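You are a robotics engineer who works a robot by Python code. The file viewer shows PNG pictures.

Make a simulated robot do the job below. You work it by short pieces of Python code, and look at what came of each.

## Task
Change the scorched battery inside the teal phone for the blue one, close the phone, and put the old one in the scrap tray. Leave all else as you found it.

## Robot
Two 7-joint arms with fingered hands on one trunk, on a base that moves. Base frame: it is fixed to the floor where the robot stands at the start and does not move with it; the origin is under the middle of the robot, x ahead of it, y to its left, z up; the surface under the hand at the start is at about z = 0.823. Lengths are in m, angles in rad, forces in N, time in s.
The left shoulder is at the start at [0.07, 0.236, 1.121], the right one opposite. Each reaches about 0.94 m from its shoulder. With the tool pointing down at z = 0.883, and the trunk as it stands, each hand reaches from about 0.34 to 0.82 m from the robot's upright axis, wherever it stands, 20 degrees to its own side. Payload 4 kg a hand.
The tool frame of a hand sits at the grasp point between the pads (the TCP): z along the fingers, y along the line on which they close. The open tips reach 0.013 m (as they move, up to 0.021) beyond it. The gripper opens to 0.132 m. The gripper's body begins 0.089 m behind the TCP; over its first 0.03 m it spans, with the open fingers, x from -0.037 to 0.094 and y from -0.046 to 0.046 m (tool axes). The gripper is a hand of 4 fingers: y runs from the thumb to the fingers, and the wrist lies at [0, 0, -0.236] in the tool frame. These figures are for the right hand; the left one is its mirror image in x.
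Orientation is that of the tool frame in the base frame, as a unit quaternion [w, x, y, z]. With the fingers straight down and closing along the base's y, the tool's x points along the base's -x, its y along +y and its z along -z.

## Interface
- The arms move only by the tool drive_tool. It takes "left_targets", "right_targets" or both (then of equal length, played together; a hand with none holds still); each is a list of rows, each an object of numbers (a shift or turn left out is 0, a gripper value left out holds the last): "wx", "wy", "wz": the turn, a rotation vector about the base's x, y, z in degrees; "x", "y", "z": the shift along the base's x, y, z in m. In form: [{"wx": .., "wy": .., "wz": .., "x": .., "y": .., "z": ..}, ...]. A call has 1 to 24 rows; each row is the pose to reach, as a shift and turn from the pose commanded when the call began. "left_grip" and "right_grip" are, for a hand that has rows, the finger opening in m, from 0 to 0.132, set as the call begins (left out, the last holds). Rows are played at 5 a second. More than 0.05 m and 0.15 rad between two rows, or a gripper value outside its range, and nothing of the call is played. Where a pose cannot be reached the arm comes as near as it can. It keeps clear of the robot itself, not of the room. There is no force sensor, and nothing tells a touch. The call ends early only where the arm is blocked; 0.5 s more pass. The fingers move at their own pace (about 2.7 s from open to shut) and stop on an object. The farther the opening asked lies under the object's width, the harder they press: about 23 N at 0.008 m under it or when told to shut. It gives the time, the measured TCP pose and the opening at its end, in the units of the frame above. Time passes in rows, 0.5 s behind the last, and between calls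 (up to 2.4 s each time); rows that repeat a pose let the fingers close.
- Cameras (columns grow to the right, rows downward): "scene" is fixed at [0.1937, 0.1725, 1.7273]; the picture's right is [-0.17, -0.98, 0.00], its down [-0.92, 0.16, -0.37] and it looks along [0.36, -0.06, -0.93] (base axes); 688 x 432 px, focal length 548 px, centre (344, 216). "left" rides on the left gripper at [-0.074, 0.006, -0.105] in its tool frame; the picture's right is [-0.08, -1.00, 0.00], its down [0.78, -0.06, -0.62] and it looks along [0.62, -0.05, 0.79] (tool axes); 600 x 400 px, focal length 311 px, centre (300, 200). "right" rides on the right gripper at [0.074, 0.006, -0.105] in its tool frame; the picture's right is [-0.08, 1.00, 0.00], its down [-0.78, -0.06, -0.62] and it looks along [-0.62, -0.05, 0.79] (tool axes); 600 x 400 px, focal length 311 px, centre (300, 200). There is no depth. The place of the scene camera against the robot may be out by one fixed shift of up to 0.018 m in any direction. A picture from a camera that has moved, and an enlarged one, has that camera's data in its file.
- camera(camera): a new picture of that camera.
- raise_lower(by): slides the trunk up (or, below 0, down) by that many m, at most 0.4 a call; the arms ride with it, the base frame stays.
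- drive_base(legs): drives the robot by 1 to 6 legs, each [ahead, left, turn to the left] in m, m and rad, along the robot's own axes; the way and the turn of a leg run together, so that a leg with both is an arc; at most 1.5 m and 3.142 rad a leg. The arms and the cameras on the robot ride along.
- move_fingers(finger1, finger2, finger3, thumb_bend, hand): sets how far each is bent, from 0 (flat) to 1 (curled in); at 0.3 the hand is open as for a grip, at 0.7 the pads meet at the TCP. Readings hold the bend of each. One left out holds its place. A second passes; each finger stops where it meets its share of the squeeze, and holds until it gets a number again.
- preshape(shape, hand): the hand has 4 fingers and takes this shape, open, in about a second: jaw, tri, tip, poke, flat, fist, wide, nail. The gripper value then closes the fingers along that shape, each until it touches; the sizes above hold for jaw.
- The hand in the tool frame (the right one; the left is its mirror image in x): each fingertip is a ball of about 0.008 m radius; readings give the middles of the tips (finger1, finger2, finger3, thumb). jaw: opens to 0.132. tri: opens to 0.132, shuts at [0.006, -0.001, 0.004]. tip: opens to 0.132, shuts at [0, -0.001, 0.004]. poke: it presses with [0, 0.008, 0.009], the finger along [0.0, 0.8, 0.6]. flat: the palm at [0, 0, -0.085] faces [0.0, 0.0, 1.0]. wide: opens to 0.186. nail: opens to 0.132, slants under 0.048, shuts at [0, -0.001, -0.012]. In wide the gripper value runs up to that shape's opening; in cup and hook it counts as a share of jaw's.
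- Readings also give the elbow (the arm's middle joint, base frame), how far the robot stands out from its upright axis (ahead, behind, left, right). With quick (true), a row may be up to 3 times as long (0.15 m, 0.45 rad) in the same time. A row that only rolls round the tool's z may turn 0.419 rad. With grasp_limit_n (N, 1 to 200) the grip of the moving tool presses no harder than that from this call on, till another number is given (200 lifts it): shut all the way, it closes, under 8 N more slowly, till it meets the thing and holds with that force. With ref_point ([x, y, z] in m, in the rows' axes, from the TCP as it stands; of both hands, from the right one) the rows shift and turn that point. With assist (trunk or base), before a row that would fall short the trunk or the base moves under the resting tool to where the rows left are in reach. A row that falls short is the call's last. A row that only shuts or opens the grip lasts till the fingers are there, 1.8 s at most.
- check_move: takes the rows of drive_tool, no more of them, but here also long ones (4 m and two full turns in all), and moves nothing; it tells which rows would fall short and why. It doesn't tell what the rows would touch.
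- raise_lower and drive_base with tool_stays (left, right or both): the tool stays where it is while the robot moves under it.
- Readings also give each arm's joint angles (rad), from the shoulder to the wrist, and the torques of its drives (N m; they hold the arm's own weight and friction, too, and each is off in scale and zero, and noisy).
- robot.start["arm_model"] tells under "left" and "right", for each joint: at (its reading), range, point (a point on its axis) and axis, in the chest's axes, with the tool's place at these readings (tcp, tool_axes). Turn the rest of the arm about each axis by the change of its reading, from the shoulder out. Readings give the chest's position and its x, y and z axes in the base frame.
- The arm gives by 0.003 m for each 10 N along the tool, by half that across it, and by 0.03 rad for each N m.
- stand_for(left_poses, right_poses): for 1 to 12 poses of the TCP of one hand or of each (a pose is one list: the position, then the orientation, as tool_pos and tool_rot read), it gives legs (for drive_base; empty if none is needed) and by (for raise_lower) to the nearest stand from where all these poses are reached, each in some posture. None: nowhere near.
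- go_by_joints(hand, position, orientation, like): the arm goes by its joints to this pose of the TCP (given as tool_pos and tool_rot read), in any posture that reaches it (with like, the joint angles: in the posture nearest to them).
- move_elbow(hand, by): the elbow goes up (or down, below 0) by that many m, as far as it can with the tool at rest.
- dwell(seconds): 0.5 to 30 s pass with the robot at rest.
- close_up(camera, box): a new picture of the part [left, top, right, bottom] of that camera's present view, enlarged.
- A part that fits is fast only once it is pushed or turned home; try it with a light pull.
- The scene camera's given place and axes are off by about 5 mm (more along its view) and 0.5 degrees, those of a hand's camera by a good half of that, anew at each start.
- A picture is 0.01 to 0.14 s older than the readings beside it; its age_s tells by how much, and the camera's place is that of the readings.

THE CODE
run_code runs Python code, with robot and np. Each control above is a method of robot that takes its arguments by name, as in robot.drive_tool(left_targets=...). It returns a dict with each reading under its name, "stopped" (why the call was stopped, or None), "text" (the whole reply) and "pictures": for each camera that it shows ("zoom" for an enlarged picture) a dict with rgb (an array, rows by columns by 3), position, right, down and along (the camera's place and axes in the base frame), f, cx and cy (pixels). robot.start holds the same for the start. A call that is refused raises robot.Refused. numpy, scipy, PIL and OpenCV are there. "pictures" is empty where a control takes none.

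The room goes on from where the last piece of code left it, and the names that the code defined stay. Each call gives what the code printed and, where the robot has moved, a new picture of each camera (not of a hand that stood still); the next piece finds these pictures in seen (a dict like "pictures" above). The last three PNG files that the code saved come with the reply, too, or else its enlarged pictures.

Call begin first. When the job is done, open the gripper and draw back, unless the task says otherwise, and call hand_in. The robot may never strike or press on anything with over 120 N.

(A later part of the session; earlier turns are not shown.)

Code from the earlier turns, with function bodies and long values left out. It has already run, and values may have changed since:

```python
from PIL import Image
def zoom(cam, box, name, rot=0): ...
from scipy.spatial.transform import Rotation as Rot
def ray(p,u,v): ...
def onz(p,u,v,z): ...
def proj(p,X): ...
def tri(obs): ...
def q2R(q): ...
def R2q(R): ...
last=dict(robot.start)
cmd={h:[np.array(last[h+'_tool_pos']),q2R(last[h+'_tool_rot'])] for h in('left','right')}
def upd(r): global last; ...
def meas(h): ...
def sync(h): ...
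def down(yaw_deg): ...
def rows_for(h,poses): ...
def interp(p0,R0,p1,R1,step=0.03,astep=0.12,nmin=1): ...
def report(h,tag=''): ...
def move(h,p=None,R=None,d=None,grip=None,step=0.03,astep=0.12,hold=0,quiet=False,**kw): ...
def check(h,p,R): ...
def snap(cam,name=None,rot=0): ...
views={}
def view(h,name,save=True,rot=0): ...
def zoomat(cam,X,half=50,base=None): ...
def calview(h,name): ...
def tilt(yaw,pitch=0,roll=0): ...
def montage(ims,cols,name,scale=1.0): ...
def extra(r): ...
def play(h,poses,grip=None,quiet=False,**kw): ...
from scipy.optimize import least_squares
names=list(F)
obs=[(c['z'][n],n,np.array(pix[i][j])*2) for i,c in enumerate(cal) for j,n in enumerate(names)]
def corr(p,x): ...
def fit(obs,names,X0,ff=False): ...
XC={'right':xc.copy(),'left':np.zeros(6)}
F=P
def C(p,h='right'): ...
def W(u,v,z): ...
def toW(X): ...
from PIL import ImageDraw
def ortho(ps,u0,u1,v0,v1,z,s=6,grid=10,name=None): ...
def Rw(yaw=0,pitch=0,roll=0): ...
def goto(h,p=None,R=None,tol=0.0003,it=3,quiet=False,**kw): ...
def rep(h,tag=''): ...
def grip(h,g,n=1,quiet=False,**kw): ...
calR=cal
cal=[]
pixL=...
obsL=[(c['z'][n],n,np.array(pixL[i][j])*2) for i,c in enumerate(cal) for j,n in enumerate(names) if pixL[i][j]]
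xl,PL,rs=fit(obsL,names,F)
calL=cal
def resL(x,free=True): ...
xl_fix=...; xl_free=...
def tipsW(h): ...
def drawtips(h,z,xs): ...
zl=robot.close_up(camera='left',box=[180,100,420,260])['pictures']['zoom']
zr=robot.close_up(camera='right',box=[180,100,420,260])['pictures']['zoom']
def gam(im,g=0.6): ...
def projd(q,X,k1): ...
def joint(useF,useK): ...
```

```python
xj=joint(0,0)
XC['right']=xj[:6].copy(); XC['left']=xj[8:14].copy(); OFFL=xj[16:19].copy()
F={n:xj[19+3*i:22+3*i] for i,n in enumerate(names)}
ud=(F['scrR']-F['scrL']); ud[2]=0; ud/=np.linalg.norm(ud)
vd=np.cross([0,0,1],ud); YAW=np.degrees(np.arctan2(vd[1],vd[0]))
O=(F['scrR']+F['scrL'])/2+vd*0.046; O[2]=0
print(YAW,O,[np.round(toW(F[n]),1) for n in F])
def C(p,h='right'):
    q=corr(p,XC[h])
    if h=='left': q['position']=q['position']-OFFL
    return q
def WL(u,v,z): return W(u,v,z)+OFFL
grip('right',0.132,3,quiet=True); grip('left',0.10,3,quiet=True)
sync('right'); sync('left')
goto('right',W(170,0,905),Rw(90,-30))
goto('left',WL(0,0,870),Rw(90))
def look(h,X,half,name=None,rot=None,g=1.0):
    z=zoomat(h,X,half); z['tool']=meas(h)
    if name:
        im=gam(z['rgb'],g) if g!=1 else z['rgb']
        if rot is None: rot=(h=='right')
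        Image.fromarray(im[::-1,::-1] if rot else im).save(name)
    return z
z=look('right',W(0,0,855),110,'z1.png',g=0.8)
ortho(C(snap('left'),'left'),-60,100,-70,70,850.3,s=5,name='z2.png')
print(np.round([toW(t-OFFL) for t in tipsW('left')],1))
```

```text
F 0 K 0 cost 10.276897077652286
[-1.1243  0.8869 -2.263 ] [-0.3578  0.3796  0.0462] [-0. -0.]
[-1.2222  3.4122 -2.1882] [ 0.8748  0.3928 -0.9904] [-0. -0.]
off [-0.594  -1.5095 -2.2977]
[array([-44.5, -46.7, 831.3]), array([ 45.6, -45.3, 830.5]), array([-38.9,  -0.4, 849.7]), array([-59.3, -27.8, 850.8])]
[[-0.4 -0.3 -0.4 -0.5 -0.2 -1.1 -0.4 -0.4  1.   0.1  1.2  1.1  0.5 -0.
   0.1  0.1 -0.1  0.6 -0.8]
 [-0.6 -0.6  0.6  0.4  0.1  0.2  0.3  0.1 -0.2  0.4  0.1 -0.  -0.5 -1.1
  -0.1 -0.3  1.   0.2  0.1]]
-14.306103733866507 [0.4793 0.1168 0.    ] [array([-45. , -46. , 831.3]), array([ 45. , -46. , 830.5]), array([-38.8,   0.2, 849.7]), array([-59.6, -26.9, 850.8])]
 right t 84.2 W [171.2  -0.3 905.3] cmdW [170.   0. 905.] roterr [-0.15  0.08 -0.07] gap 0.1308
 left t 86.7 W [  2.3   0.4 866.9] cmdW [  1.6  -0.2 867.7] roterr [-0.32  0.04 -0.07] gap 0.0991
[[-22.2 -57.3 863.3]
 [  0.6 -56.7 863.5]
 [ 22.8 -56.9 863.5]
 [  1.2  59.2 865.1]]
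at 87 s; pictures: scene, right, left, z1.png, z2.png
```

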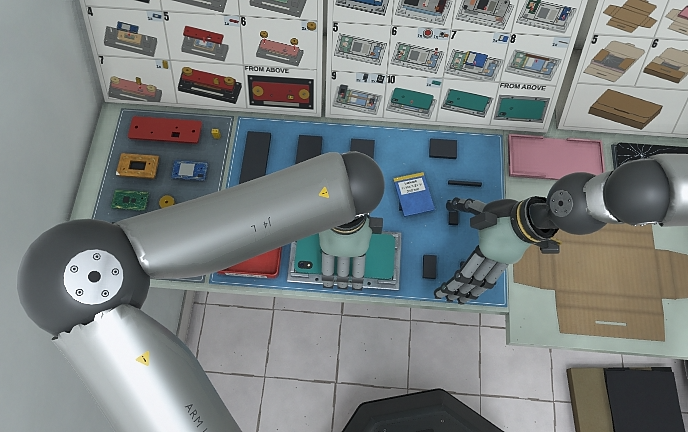

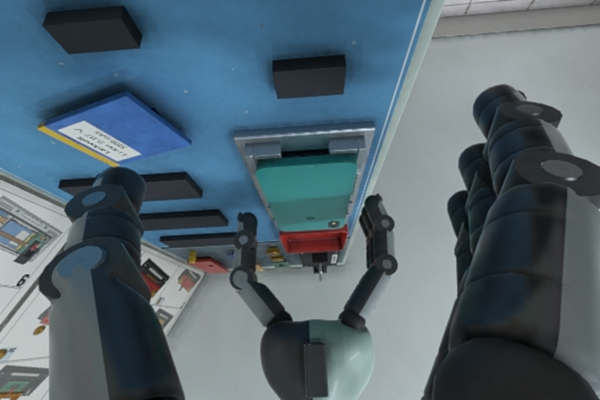

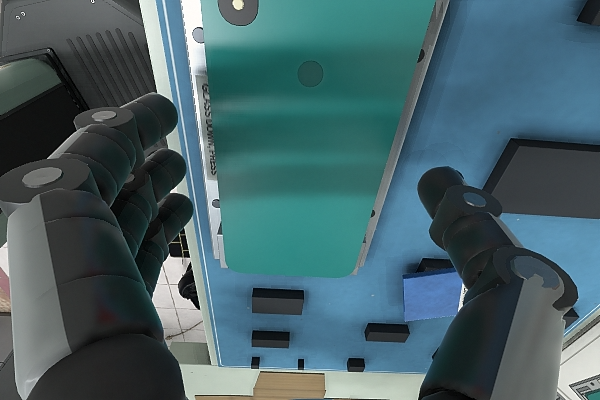

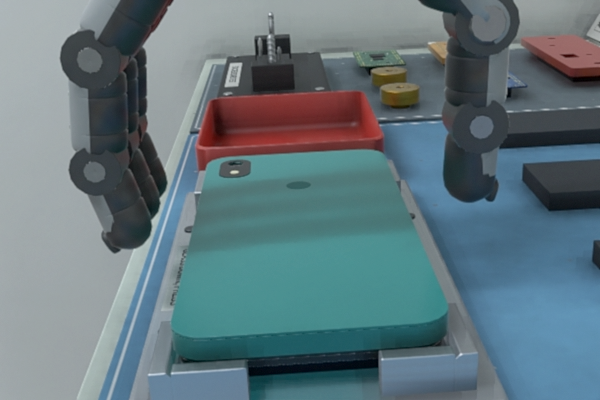

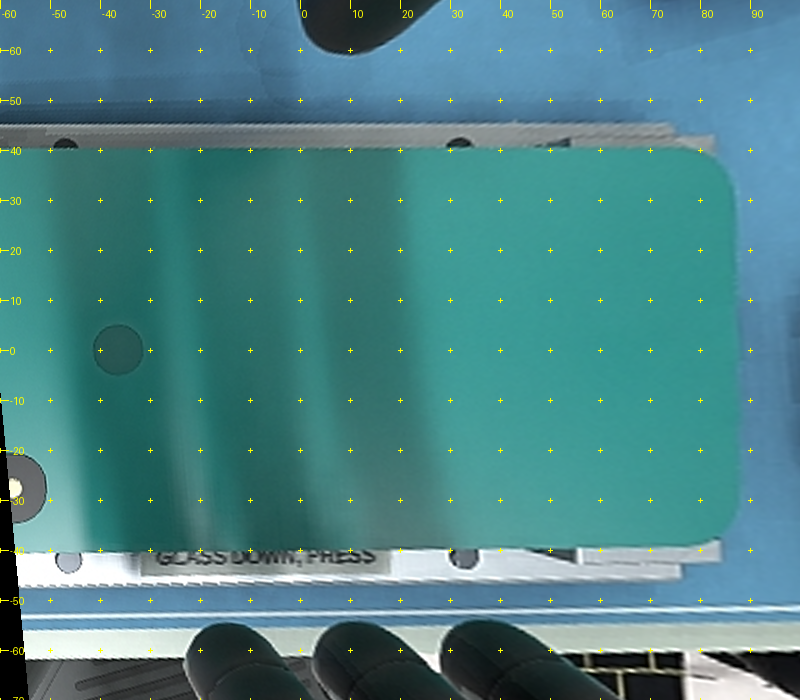

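```python
move('left',d=[0,0,-0.0185],step=0.008,hold=1)
rep('left')
print(np.round([toW(t-OFFL) for t in tipsW('left')],1))
grip('left',0.088,3)
z=look('right',W(0,0,848),75,None)
q=C(z); im=Image.fromarray(gam(z['rgb'],0.7)); d=ImageDraw.Draw(im)
for T in tipsW('left'):
    T=T-OFFL; u,v=proj(q,T); r=0.008*q['f']/((T-q['position'])@q['along']); d.ellipse([u-r,v-r,u+r,v+r],outline='yellow')
for sv in(-39.8,39.8):
    for zz in (850.3,842.3):
        d.line([*proj(q,W(-75,sv,zz)),*proj(q,W(75,sv,zz))],fill='red')
im.rotate(180).resize((1200,800),Image.LANCZOS).save('z1.png')
```

```text
left t 87.9 pos [0.4775 0.1139 0.8483] err mm [-1.2 -1.4 -0.9] rot err [-0.32  0.04 -0.24] gap 0.0991 stop None
 left t 87.9 W [  3.3  -1.1 848.3] cmdW [  1.6  -0.2 849.2] roterr [-0.32  0.04 -0.24] gap 0.0991
[[-21.4 -58.8 844.7]
 [  1.4 -58.2 844.9]
 [ 23.6 -58.5 844.9]
 [  2.4  57.7 846.5]]
left ask 0.088 gap 0.0884 bend [0.43, 0.43, 0.43, 0.44] tips [[-0.0227, 0.0524, 0.0056], [-0.0005, 0.0521, 0.0054], [0.0229, 0.0524, 0.0061], [-0.0007, -0.0526, 0.004]]
at 90 s; pictures: scene, left, z1.png
```

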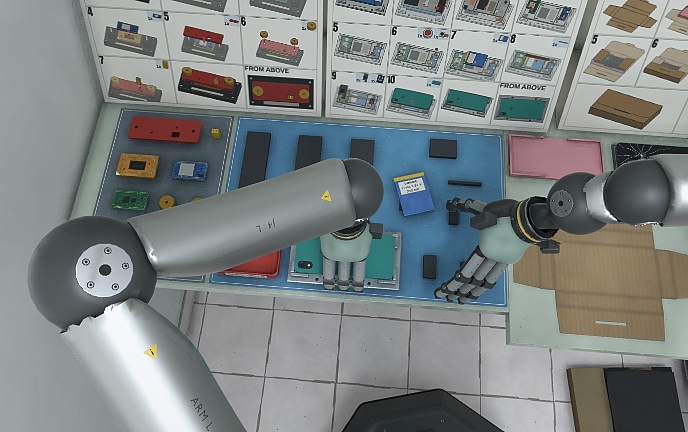

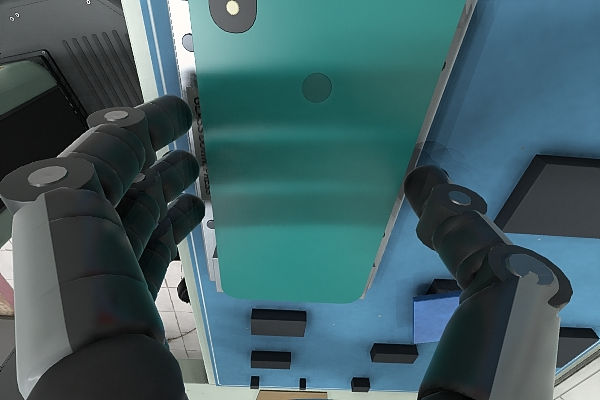

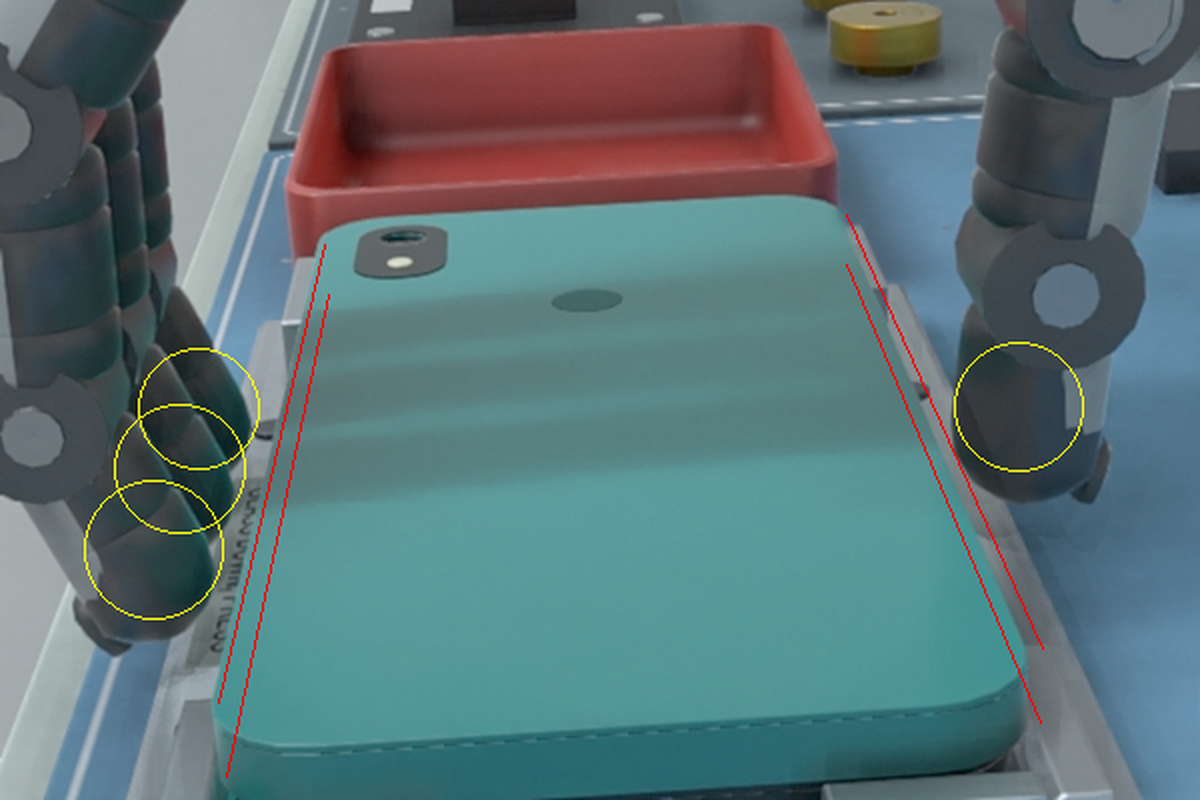

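```python
move('left',d=vd*0.0018+np.array([0,0,0.002]),hold=1)
def big(z,name,g=0.7,flip=True,size=(1200,800)):
    im=gam(z['rgb'],g)
    Image.fromarray(im[::-1,::-1] if flip else im).resize(size,Image.LANCZOS).save(name)
grip('left',0.068,5)
rep('left'); coverGrip=dict(meas=meas('left'),cmd=list(cmd['left']),j=last['left_joint angles'],tq=last['left_joint torques']); print(coverGrip['j'],coverGrip['tq'])
coverL0=snap('left'); coverL0['tool']=meas('left')
z0=look('right',W(40,0,848),75); big(z0,'z1.png')
move('left',d=[0,0,0.003],step=0.001,hold=1); print(last['left_joint torques'])
z1=look('right',W(40,0,848),75); big(z1,'z2.png')
```

```text
left t 90.0 pos [0.4789 0.1144 0.8498] err mm [-1.6 -0.4 -1.4] rot err [-0.32  0.04 -0.07] gap 0.0884 stop None
left ask 0.068 gap 0.0725 bend [0.47, 0.47, 0.47, 0.49] tips [[-0.0223, 0.0461, 0.0051], [0.0, 0.0465, 0.0048], [0.0234, 0.0465, 0.0052], [-0.0001, -0.044, 0.0039]]
 left t 92.7 W [  2.6  -0.3 849.5] cmdW [  1.6   1.6 851.2] roterr [-0.32  0.04 -0.24] gap 0.0725
[2.135, 0.417, -2.162, 1.981, -1.052, 0.337, -0.325] [19.45, 1.63, 7.2, -3.78, 0.23, -0.16, 0.23]
 left t 93.8 pos [0.4794 0.1142 0.8539] err mm [-1.1 -0.6 -0.3] rot err [-0.41 -0.03 -0.07] gap 0.0725 stop None
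[18.77, 1.28, 6.58, -3.15, 0.1, 0.28, 0.19]
at 94 s; pictures: scene, left, z1.png, z2.png
```

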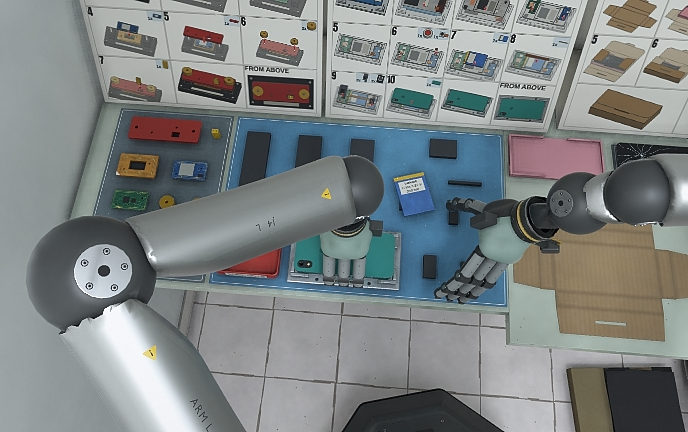

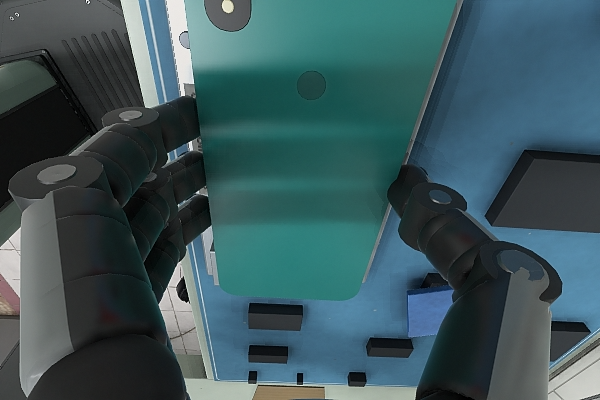

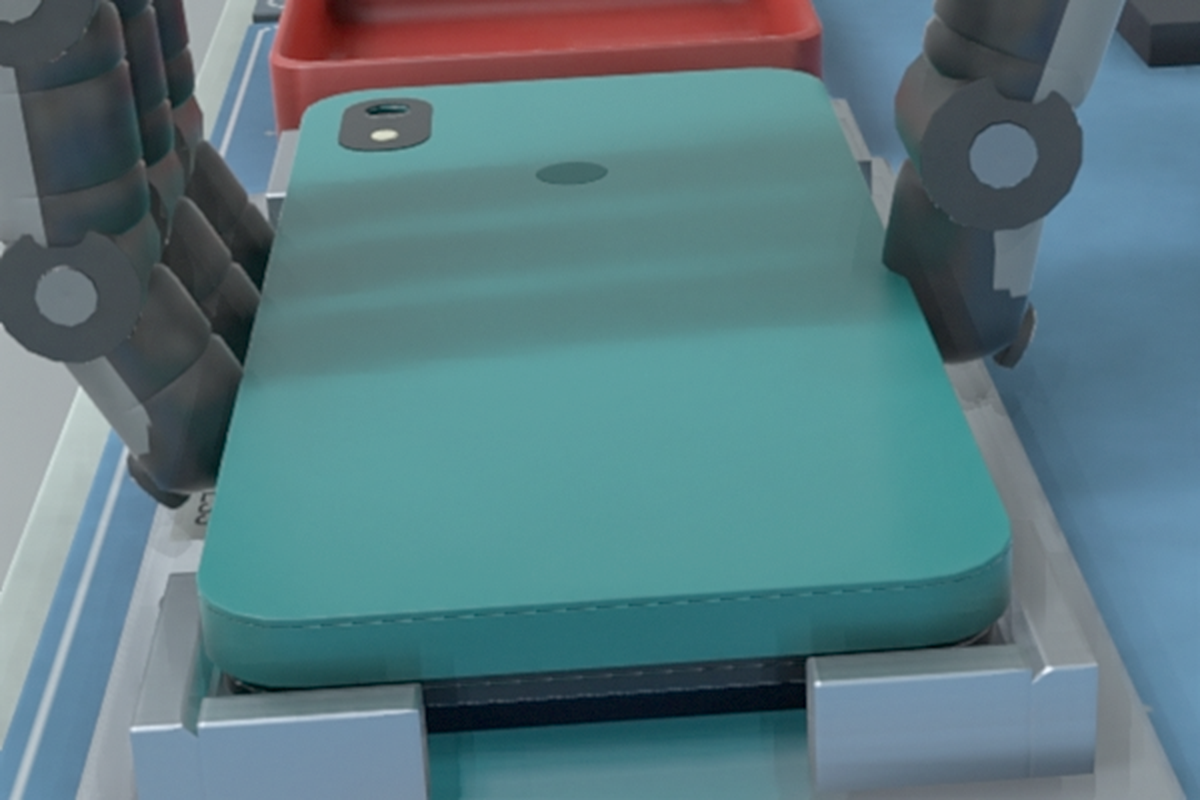

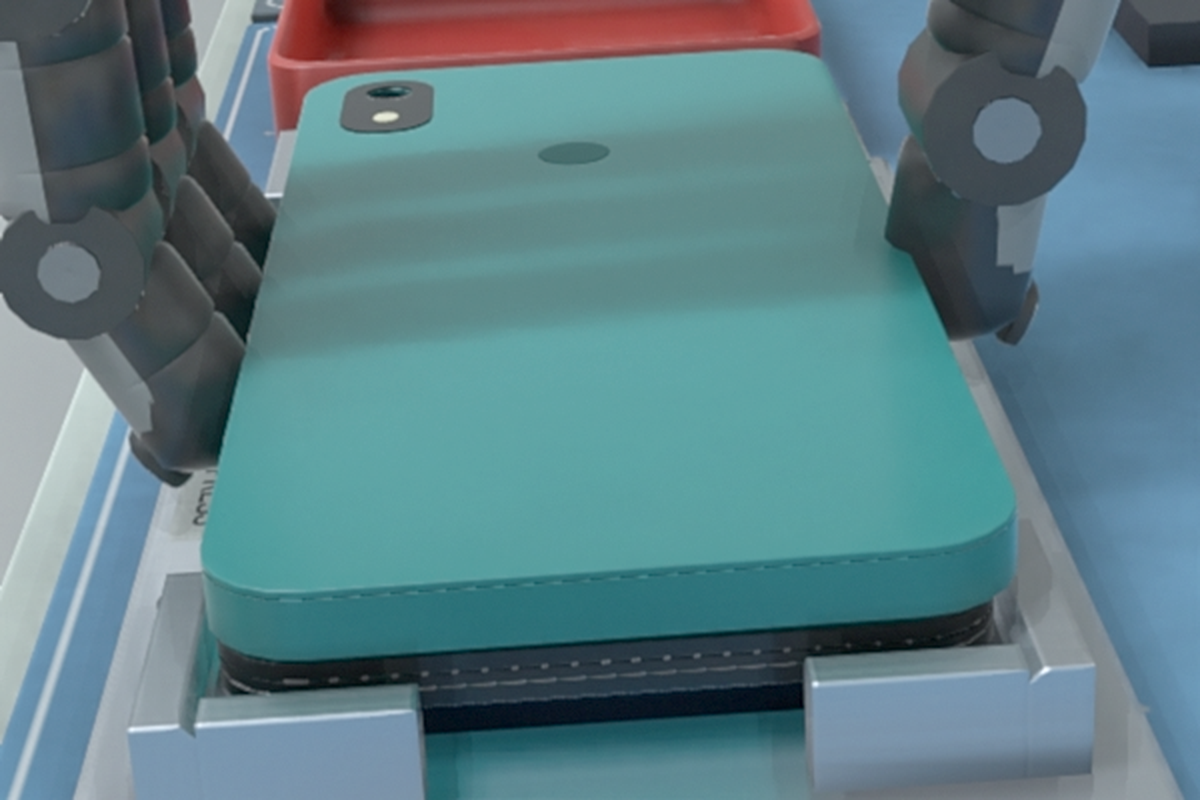

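```python
coverRefs=[]
def coverref():
    p=snap('left'); p['tool']=meas('left'); p['cmd']=list(cmd['left'])
    p['z']=[robot.close_up(camera='left',box=b)['pictures']['zoom'] for b in ([130,0,232,68],[230,290,440,400],[460,130,600,230])]
    coverRefs.append(p)
coverref()
move('left',d=[0,0,0.005],step=0.002,hold=1); coverref()
z1=look('right',W(40,0,848),75); big(z1,'z1.png')
move('left',d=[0,0,0.012],step=0.003,hold=1); coverref()
move('left',d=[0,0,0.04],step=0.008,hold=1)
z1=look('right',W(20,0,860),100); big(z1,'z2.png')
```

```text
left t 94.8 pos [0.4803 0.1143 0.857 ] err mm [-0.2 -0.5 -2.2] rot err [-0.32  0.04 -0.07] gap 0.0725 stop None
 left t 96.3 pos [0.48   0.1148 0.8701] err mm [-0.5 -0.  -1.1] rot err [-0.41 -0.03 -0.24] gap 0.0695 stop None
 left t 97.9 pos [0.4802 0.1146 0.9103] err mm [-0.3 -0.2 -0.9] rot err [-0.32  0.04 -0.07] gap 0.0705 stop None
at 98 s; pictures: scene, left, z1.png, z2.png
```

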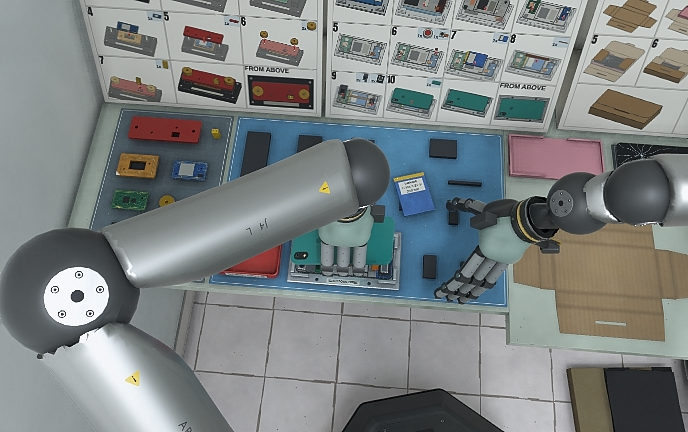

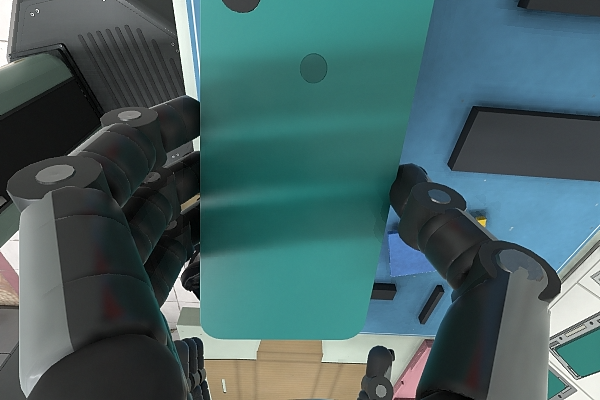

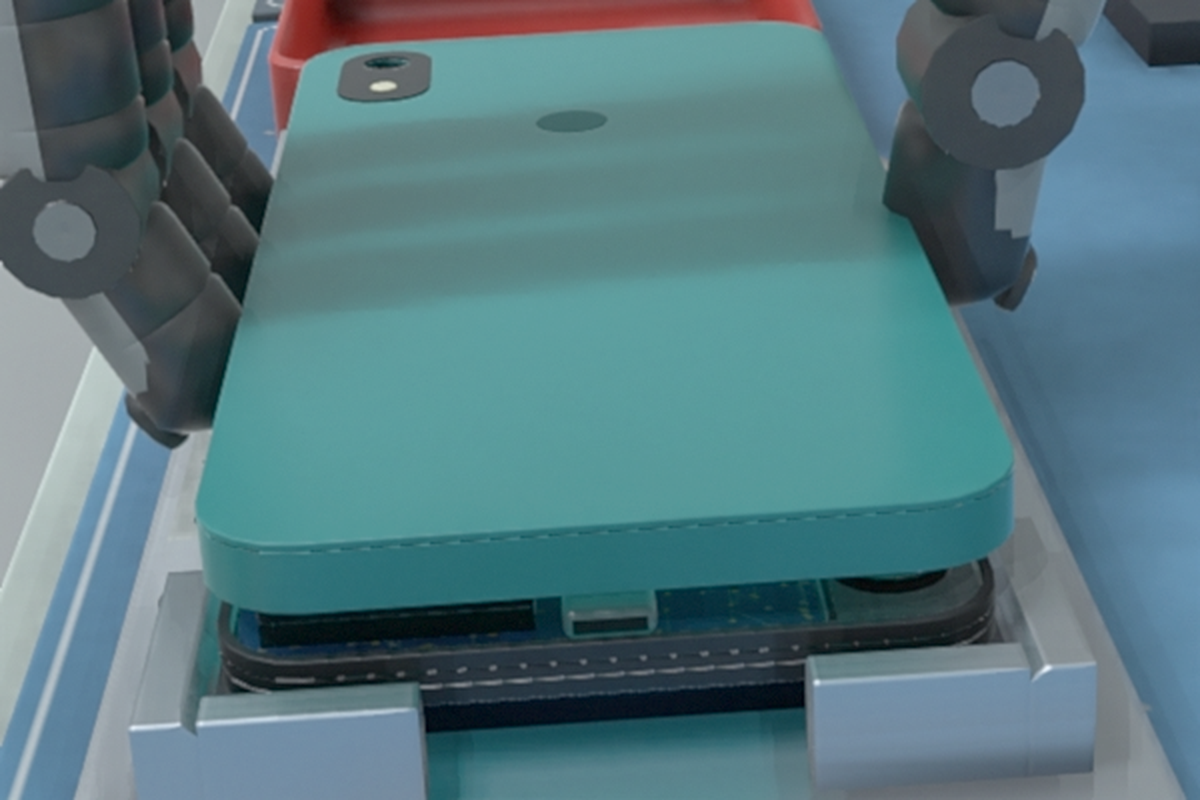

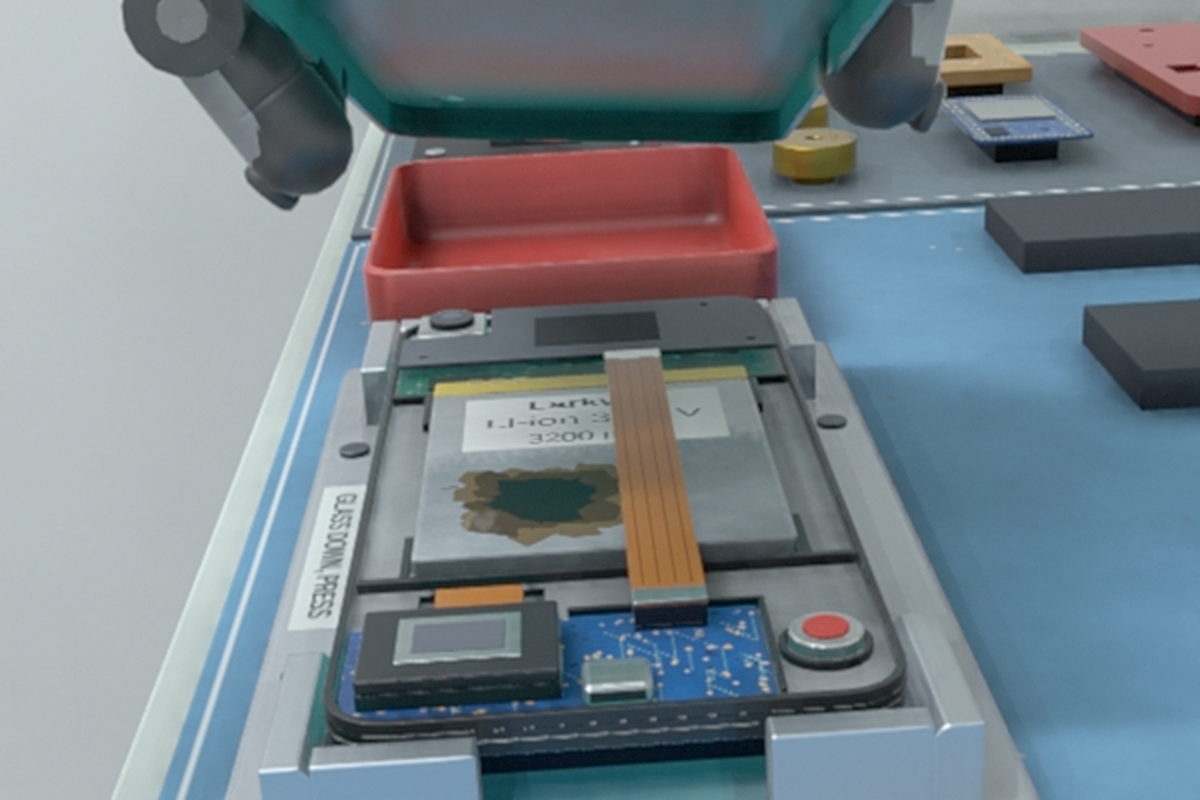

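```python
b=view('right','cov1'); Image.fromarray(gam(b['rgb'],0.7)[::-1,::-1]).resize((1200,800),Image.LANCZOS).save('z1.png')
z1=look('right',W(10,0,915),100); big(z1,'z2.png')
print(last['left_fingertips'],last['left_bend'])
montage([coverL0['rgb']]+[p['rgb'] for p in coverRefs],2,'z3.png')
```

```text
[[-0.0223, 0.0461, 0.0051], [-0.0003, 0.0451, 0.0042], [0.0224, 0.0418, 0.0047], [0.0004, -0.0434, 0.0043]] [0.47, 0.48, 0.5, 0.49]
at 98 s; pictures: z1.png, z2.png, z3.png
```

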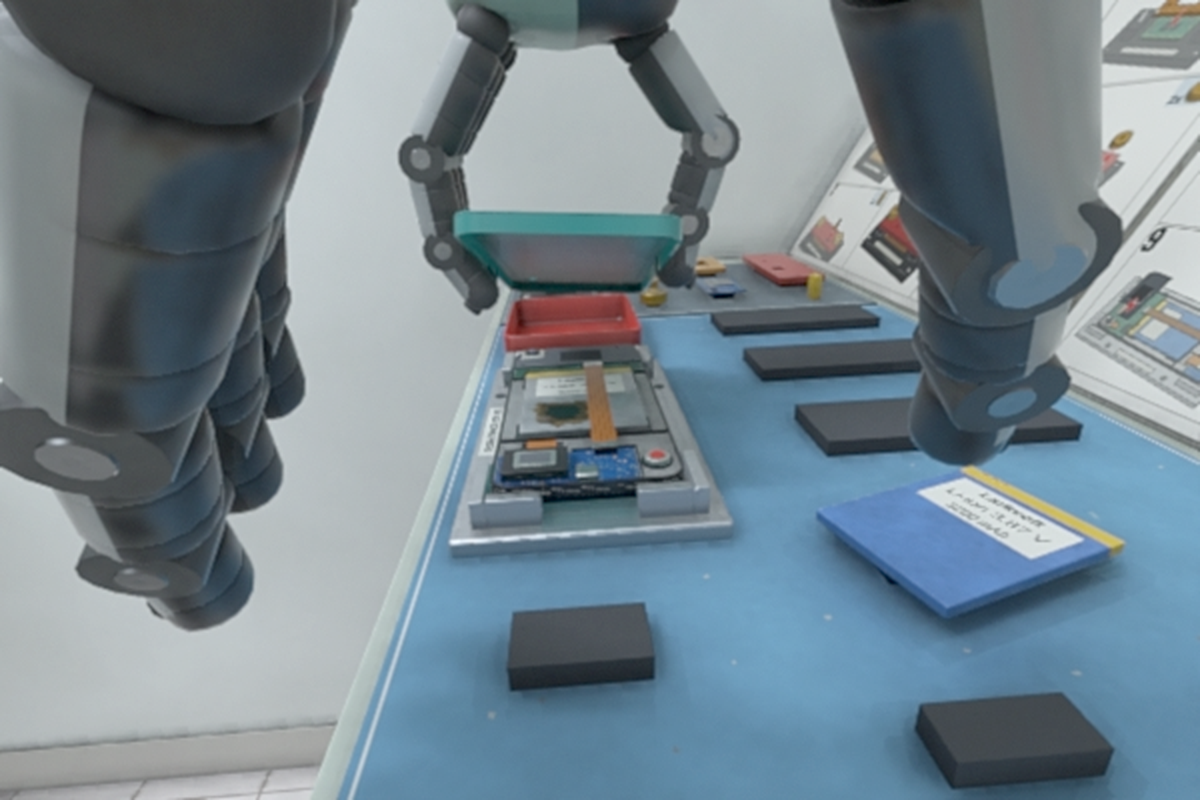

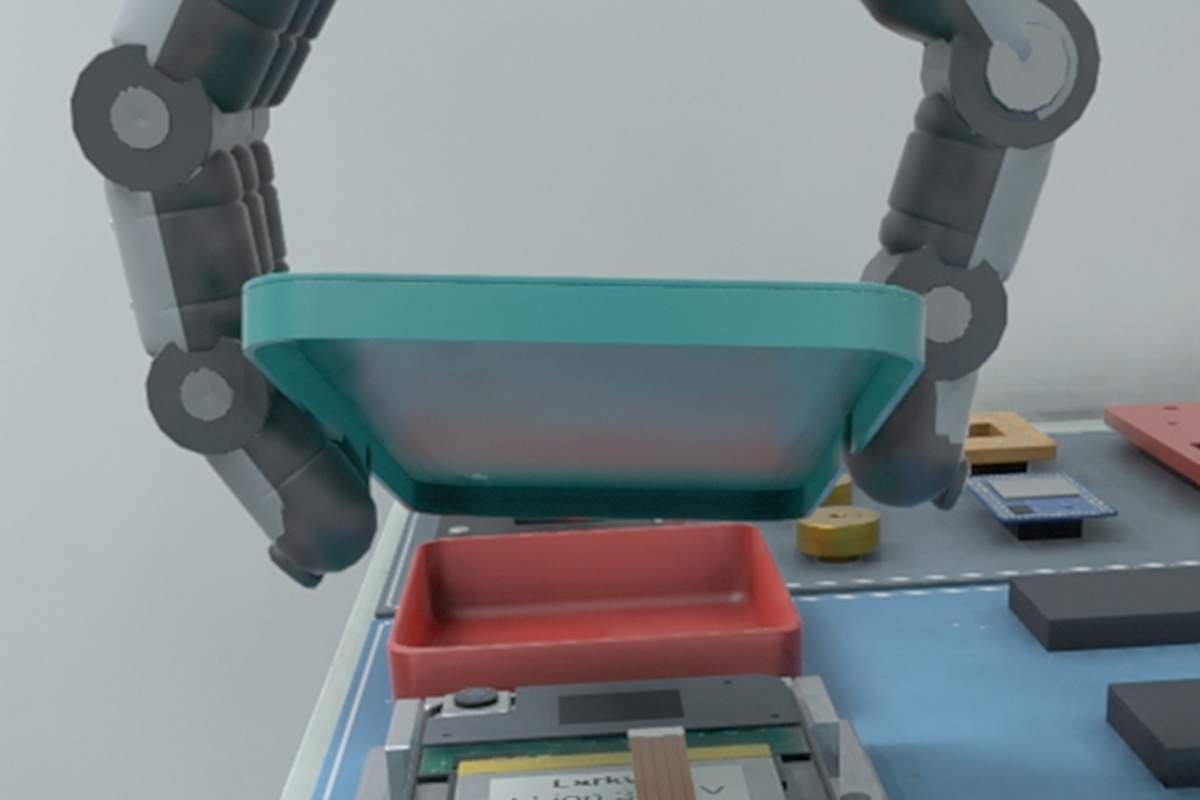

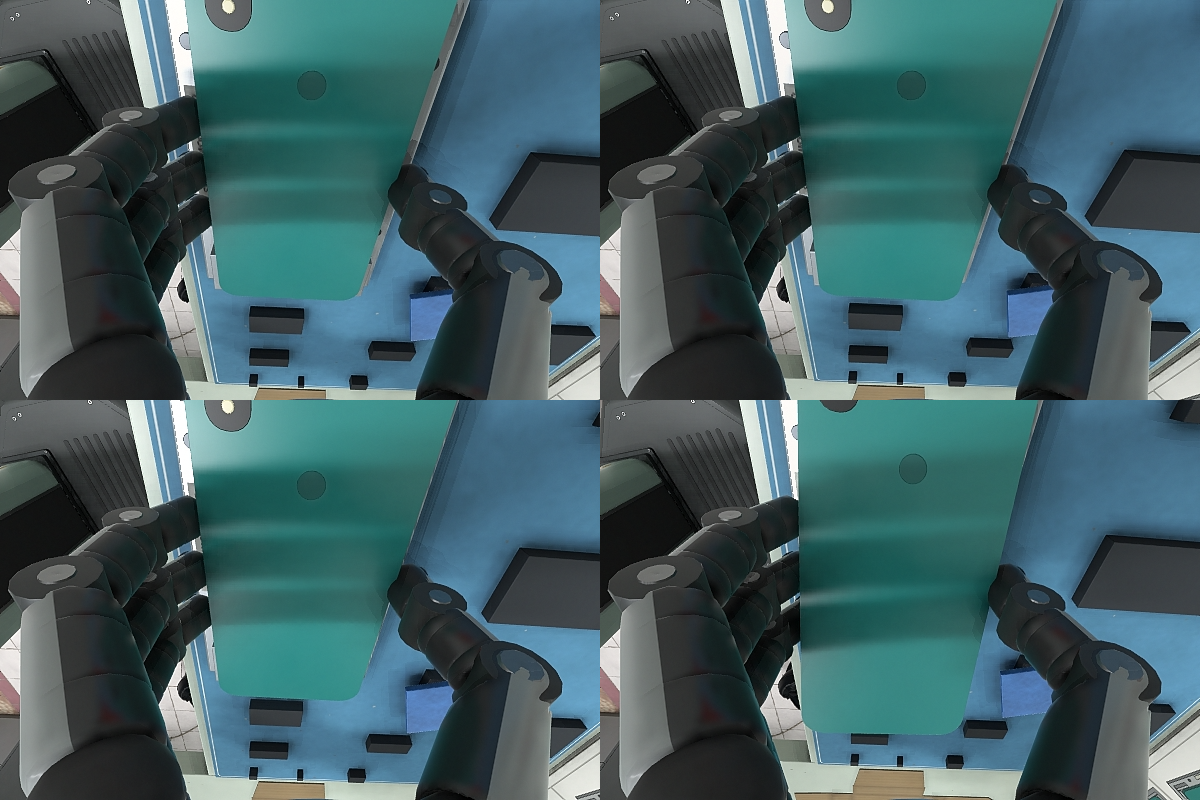

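```python
lb=view('left','covL',save=False)
Image.fromarray(lb['rgb']).resize((1200,800),Image.LANCZOS).save('z1.png')
BW=np.array([ud,vd,[0,0,1]]).T
def edgepts(im,rows,x0,x1,test):
    out=[]
    for y in rows:
        m=test(im[y].astype(float)); 
        xs=np.where(m[x0:x1])[0]+x0
        out.append((y+0.5,xs.min(),xs.max()+1))
    return out
teal=lambda c:(c[...,1]>c[...,0]+25)&(c[...,1]>c[...,2]-3)
print(edgepts(lb['rgb'],[20,50,80,130,280,300],180,450,teal))
print([(x,np.where(teal(lb['rgb'][:360,x].astype(float)))[0].max()+1) for x in (230,260,300,335)])
for nm,z in (('z2.png',831),):
    a=ortho(C(cal[0]['base'],'left') if 0 else C(calR[0]['base']),-130,60,80,240,z,s=3,grid=20)
    b=ortho(C(calR[5]['base']),-130,60,80,240,z,s=3,grid=20)
    c=ortho(C(calR[6]['base']),-130,60,80,240,z,s=3,grid=20)
    d=ortho(C(views['side1']),-130,60,80,240,z,s=3,grid=20)
    montage([gam(i,0.7) for i in(a,b,c,d)],2,nm)
```

```text
[(20.5, np.int64(201), np.int64(430)), (50.5, np.int64(201), np.int64(423)), (80.5, np.int64(201), np.int64(417)), (130.5, np.int64(200), np.int64(406)), (280.5, np.int64(200), np.int64(374)), (300.5, np.int64(200), np.int64(369))]
[(230, np.int64(340)), (260, np.int64(340)), (300, np.int64(340)), (335, np.int64(341))]
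at 98 s; pictures: z1.png, z2.png
```

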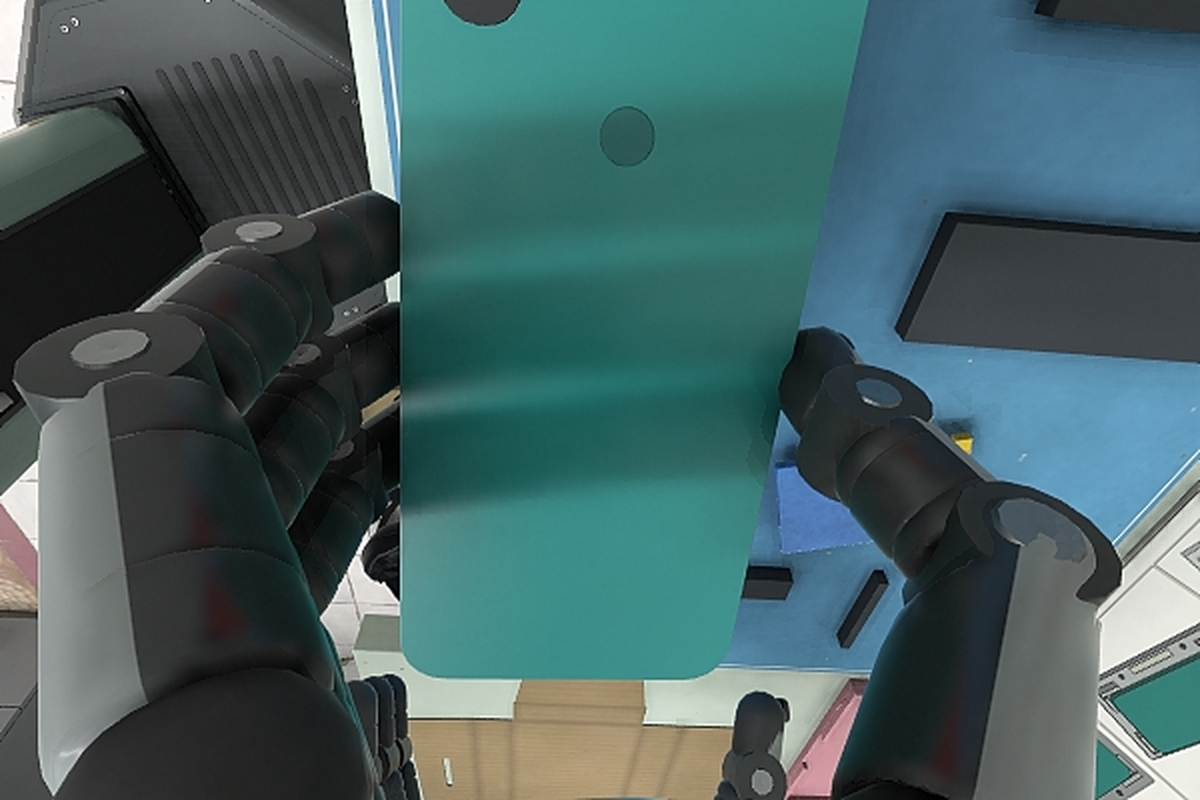

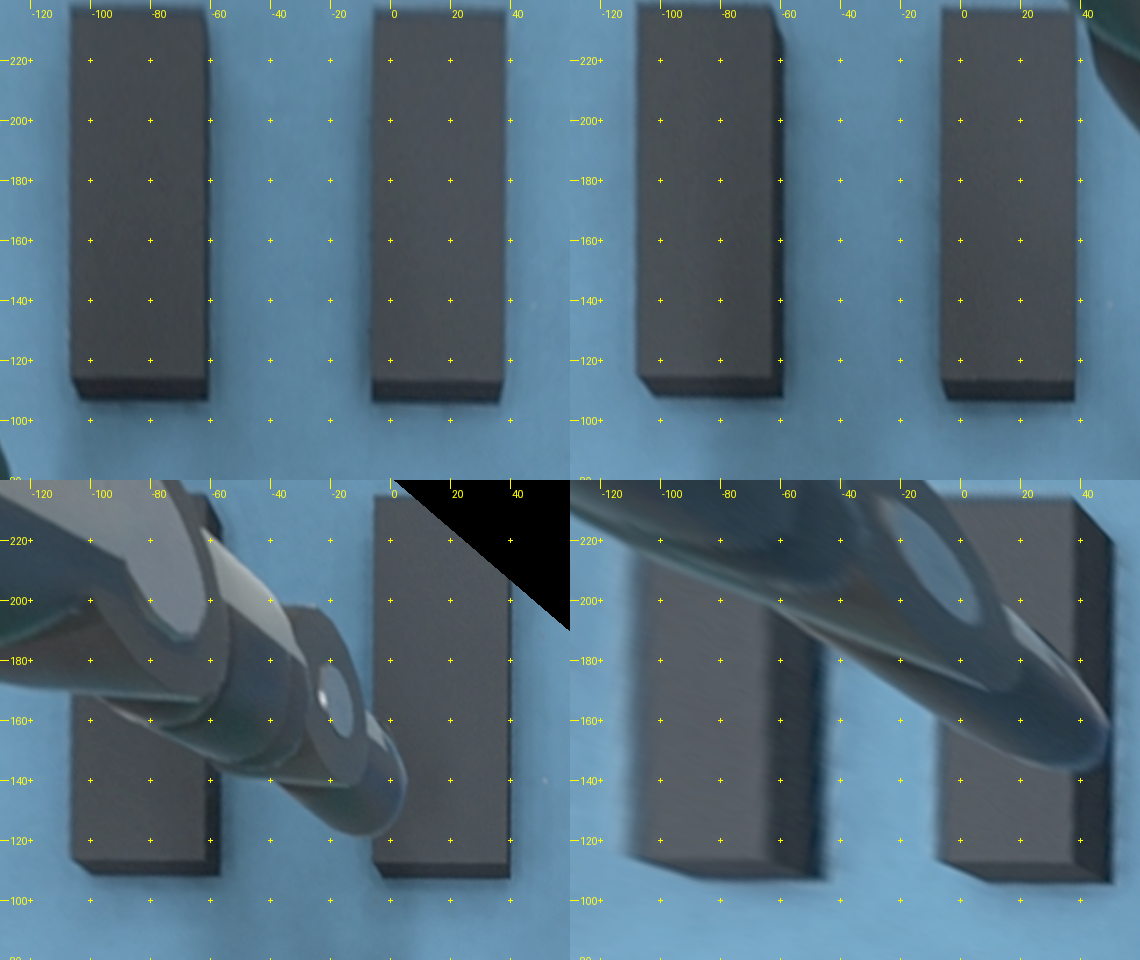

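```python
def cover_fit(q,left,right,end,fp,x0=None,flash=None):
    # pose of the cover's top plane in W axes (mm, deg)
    def loc(x,u,v):
        R=Rot.from_rotvec(np.radians(x[3:6])).as_matrix()
        o,d=ray(q,u,v); o=toW(o); d=BW.T@d
        o=R.T@(o-x[:3]); d=R.T@d
        return o-d*o[2]/d[2]
    def res(x):
        r=[loc(x,*p)[1]+39.8 for p in left]+[loc(x,*p)[1]-39.8 for p in right]+[loc(x,*p)[0]-84.5 for p in end]
        r+=list(loc(x,*fp)[:2]-[-38.7,0])
        if flash is not None: r+=list(loc(x,*flash)[:2]-[-59.6,-27])
        return np.array(r)
    s=least_squares(res,x0 if x0 is not None else [0,0,900,0,0,0]); return s.x,np.round(s.fun,2)
e=edgepts(lb['rgb'],[20,50,80,130,280,300],180,450,teal)
x1,r1=cover_fit(C(lb,'left'),[(a[1],a[0]) for a in e],[(a[2],a[0]) for a in e],[(230,339.7),(260,340),(300,340),(335,340.5)],(313.5,68.2))
print(x1,r1)
e=edgepts(coverRefs[1]['rgb'],[20,50,80,130,260,275],185,460,teal); print(e)
x0,r0=cover_fit(C(coverRefs[1],'left'),[(a[1],a[0]) for a in e],[(a[2],a[0]) for a in e],[(260,299.5),(330,300.5)],(311.3,85.2),[0,0,860,0,0,0])
print(x0,r0,toW(coverRefs[1]['tool'][0]-OFFL))
Rc=Rot.from_rotvec(np.radians(x1[3:]))
print('tips in cover frame',[np.round(Rc.inv().apply(toW(t-OFFL)-x1[:3]),1) for t in tipsW('left')], toW(meas('left')[0]-OFFL))
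```

```text
[ -4.9511   1.3067 914.5582  -4.55   -18.8831  -1.8511] [-0.03  0.03  0.1  -0.14  0.24  0.3   0.15 -0.08  0.08 -0.05 -0.04 -0.4
  0.02  0.1  -0.03  0.17 -0.27 -0.17]
[(20.5, np.int64(187), np.int64(451)), (50.5, np.int64(190), np.int64(440)), (80.5, np.int64(194), np.int64(430)), (130.5, np.int64(200), np.int64(413)), (260.5, np.int64(216), np.int64(369)), (275.5, np.int64(217), np.int64(364))]
[ -0.3051   0.7425 859.8574  -2.5659   0.1616   0.2649] [ 0.06 -0.1   0.05  0.09  0.48  0.1   0.35  0.05  0.07 -0.02 -0.27 -0.26
  0.23  0.   -0.23 -0.59] [  0.5681   1.7509 859.2977]
tips in cover frame [array([-17.6, -45.9,  -5.1]), array([  3.5, -44. , -11.2]), array([ 24.8, -39.7, -18.5]), array([ 2.6, 44.2, -4.1])] [  0.3021   1.5799 912.5977]
at 98 s; pictures: none, as the robot has not moved
```

```python
sync('left')
print(check('left',WL(-34,157,912),Rw(90)).split('\n')[0]); print(check('left',WL(-34,157,840),Rw(90)).split('\n')[0])
print(check('right',W(160,105,920),Rw(80,-30)).split('\n')[0])
move('left',WL(-34,157,905),Rw(90),step=0.015,hold=1); rep('left')
sync('right'); move('right',W(160,105,920),Rw(80,-30),step=0.02,hold=1)
z1=look('right',W(-20,157,860),110); big(z1,'z1.png')
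```

```text
every row is in reach
every row is in reach
every row is in reach
 left t 100.8 pos [0.639  0.1101 0.9027] err mm [-0.3  0.7 -0. ] rot err [ 0.05 -0.25 -0.24] gap 0.0702 stop None
 left t 100.8 W [-33.  156.4 902.7] cmdW [-32.4 156.8 902.7] roterr [ 0.05 -0.25 -0.24] gap 0.0702
 right t 102.7 pos [ 0.5426 -0.0611  0.9208] err mm [1.1 3.1 0.8] rot err [0.   0.01 0.31] gap 0.1308 stop None
at 103 s; pictures: scene, right, left, z1.png
```

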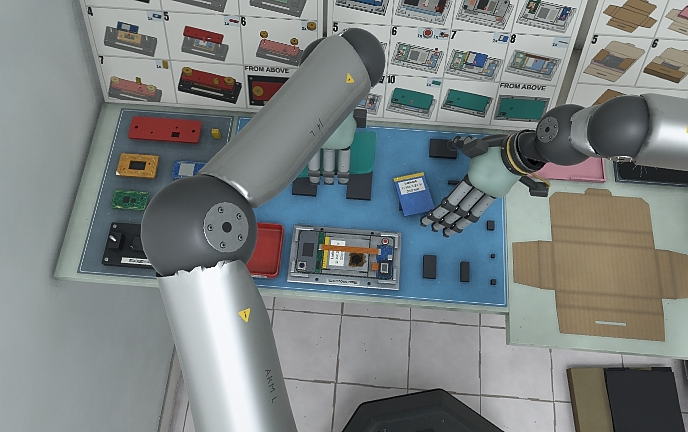

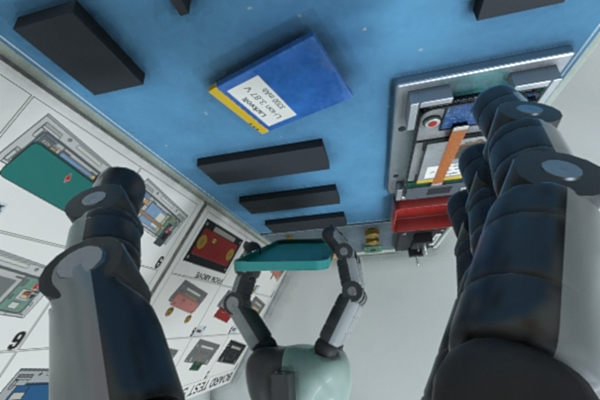

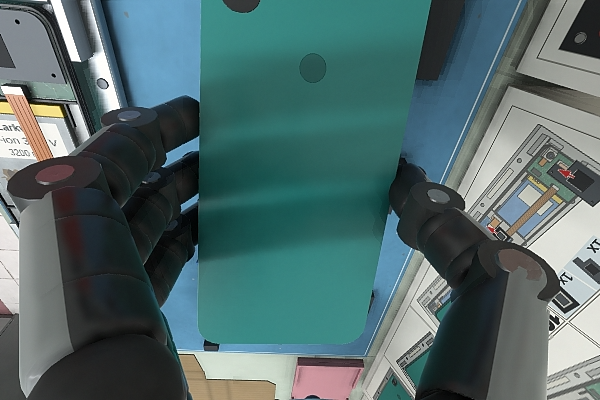

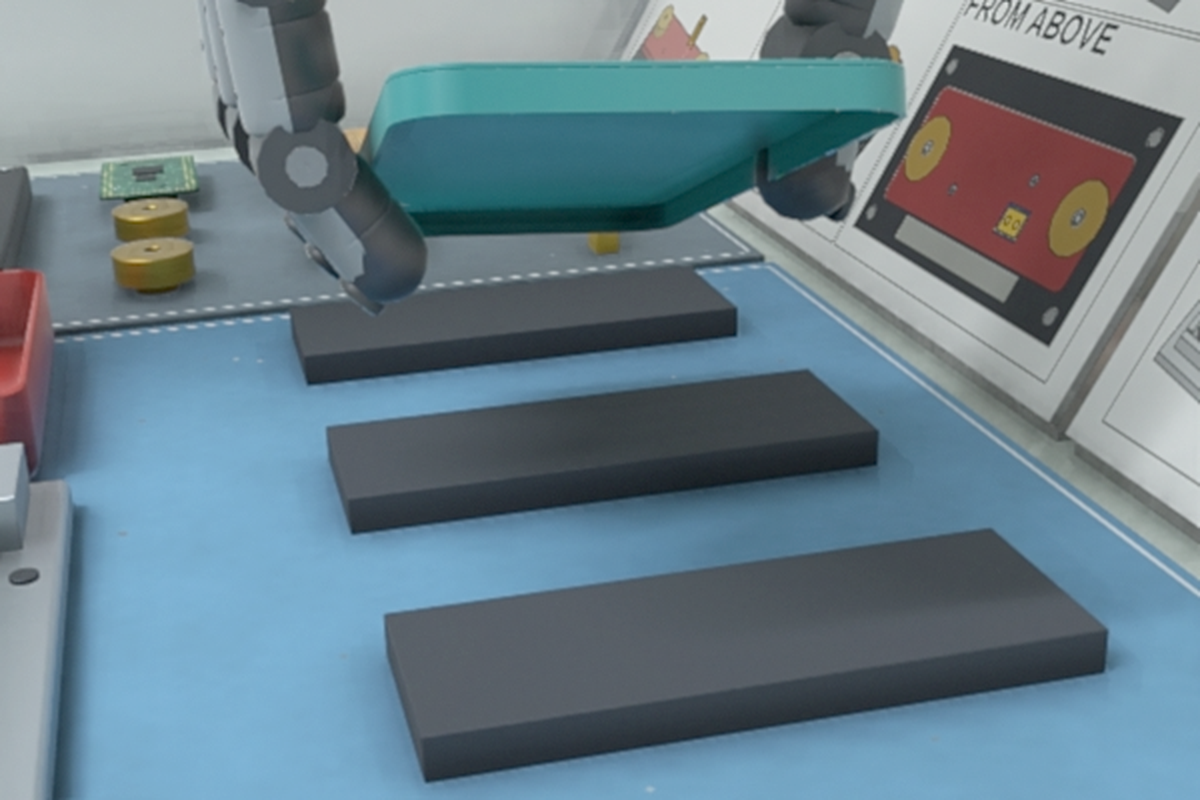

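```python
move('left',WL(-34,157,868),step=0.008,hold=1)
ims=[]
for zz in (862,856,850):
    move('left',WL(-34,157,zz),step=0.002,hold=1); print(last['left_fingertips'])
    z1=look('right',W(-20,157,850),90); ims.append(gam(z1['rgb'],0.7)[::-1,::-1])
ims.append(snap('left')['rgb'])
montage(ims,2,'z1.png')
```

```text
left t 104.3 pos [0.6391 0.111  0.865 ] err mm [-0.2  1.6 -0.7] rot err [-0.04 -0.32 -0.24] gap 0.0703 stop None
 left t 105.2 pos [0.6393 0.1098 0.8581] err mm [ 0.   0.4 -1.6] rot err [ 0.03 -0.41 -0.07] gap 0.0703 stop None
[[-0.0232, 0.0474, 0.0056], [-0.0003, 0.0451, 0.0042], [0.0221, 0.0411, 0.0054], [0.0004, -0.0434, 0.0043]]
 left t 106.5 pos [0.64   0.1099 0.8522] err mm [ 0.7  0.5 -1.5] rot err [ 0.05 -0.25 -0.24] gap 0.0629 stop None
[[-0.0229, 0.04, 0.0043], [-0.0005, 0.0403, 0.0048], [0.0221, 0.0411, 0.0054], [0.0003, -0.0403, 0.0035]]
 left t 107.4 pos [0.6404 0.1103 0.8475] err mm [ 1.1  0.9 -0.2] rot err [-0.06 -0.48 -0.24] gap 0.0641 stop None
[[-0.0227, 0.0413, 0.0054], [-0.0011, 0.0406, 0.005], [0.0221, 0.0411, 0.0054], [-0.0003, -0.0416, 0.0041]]
at 107 s; pictures: scene, left, z1.png
```

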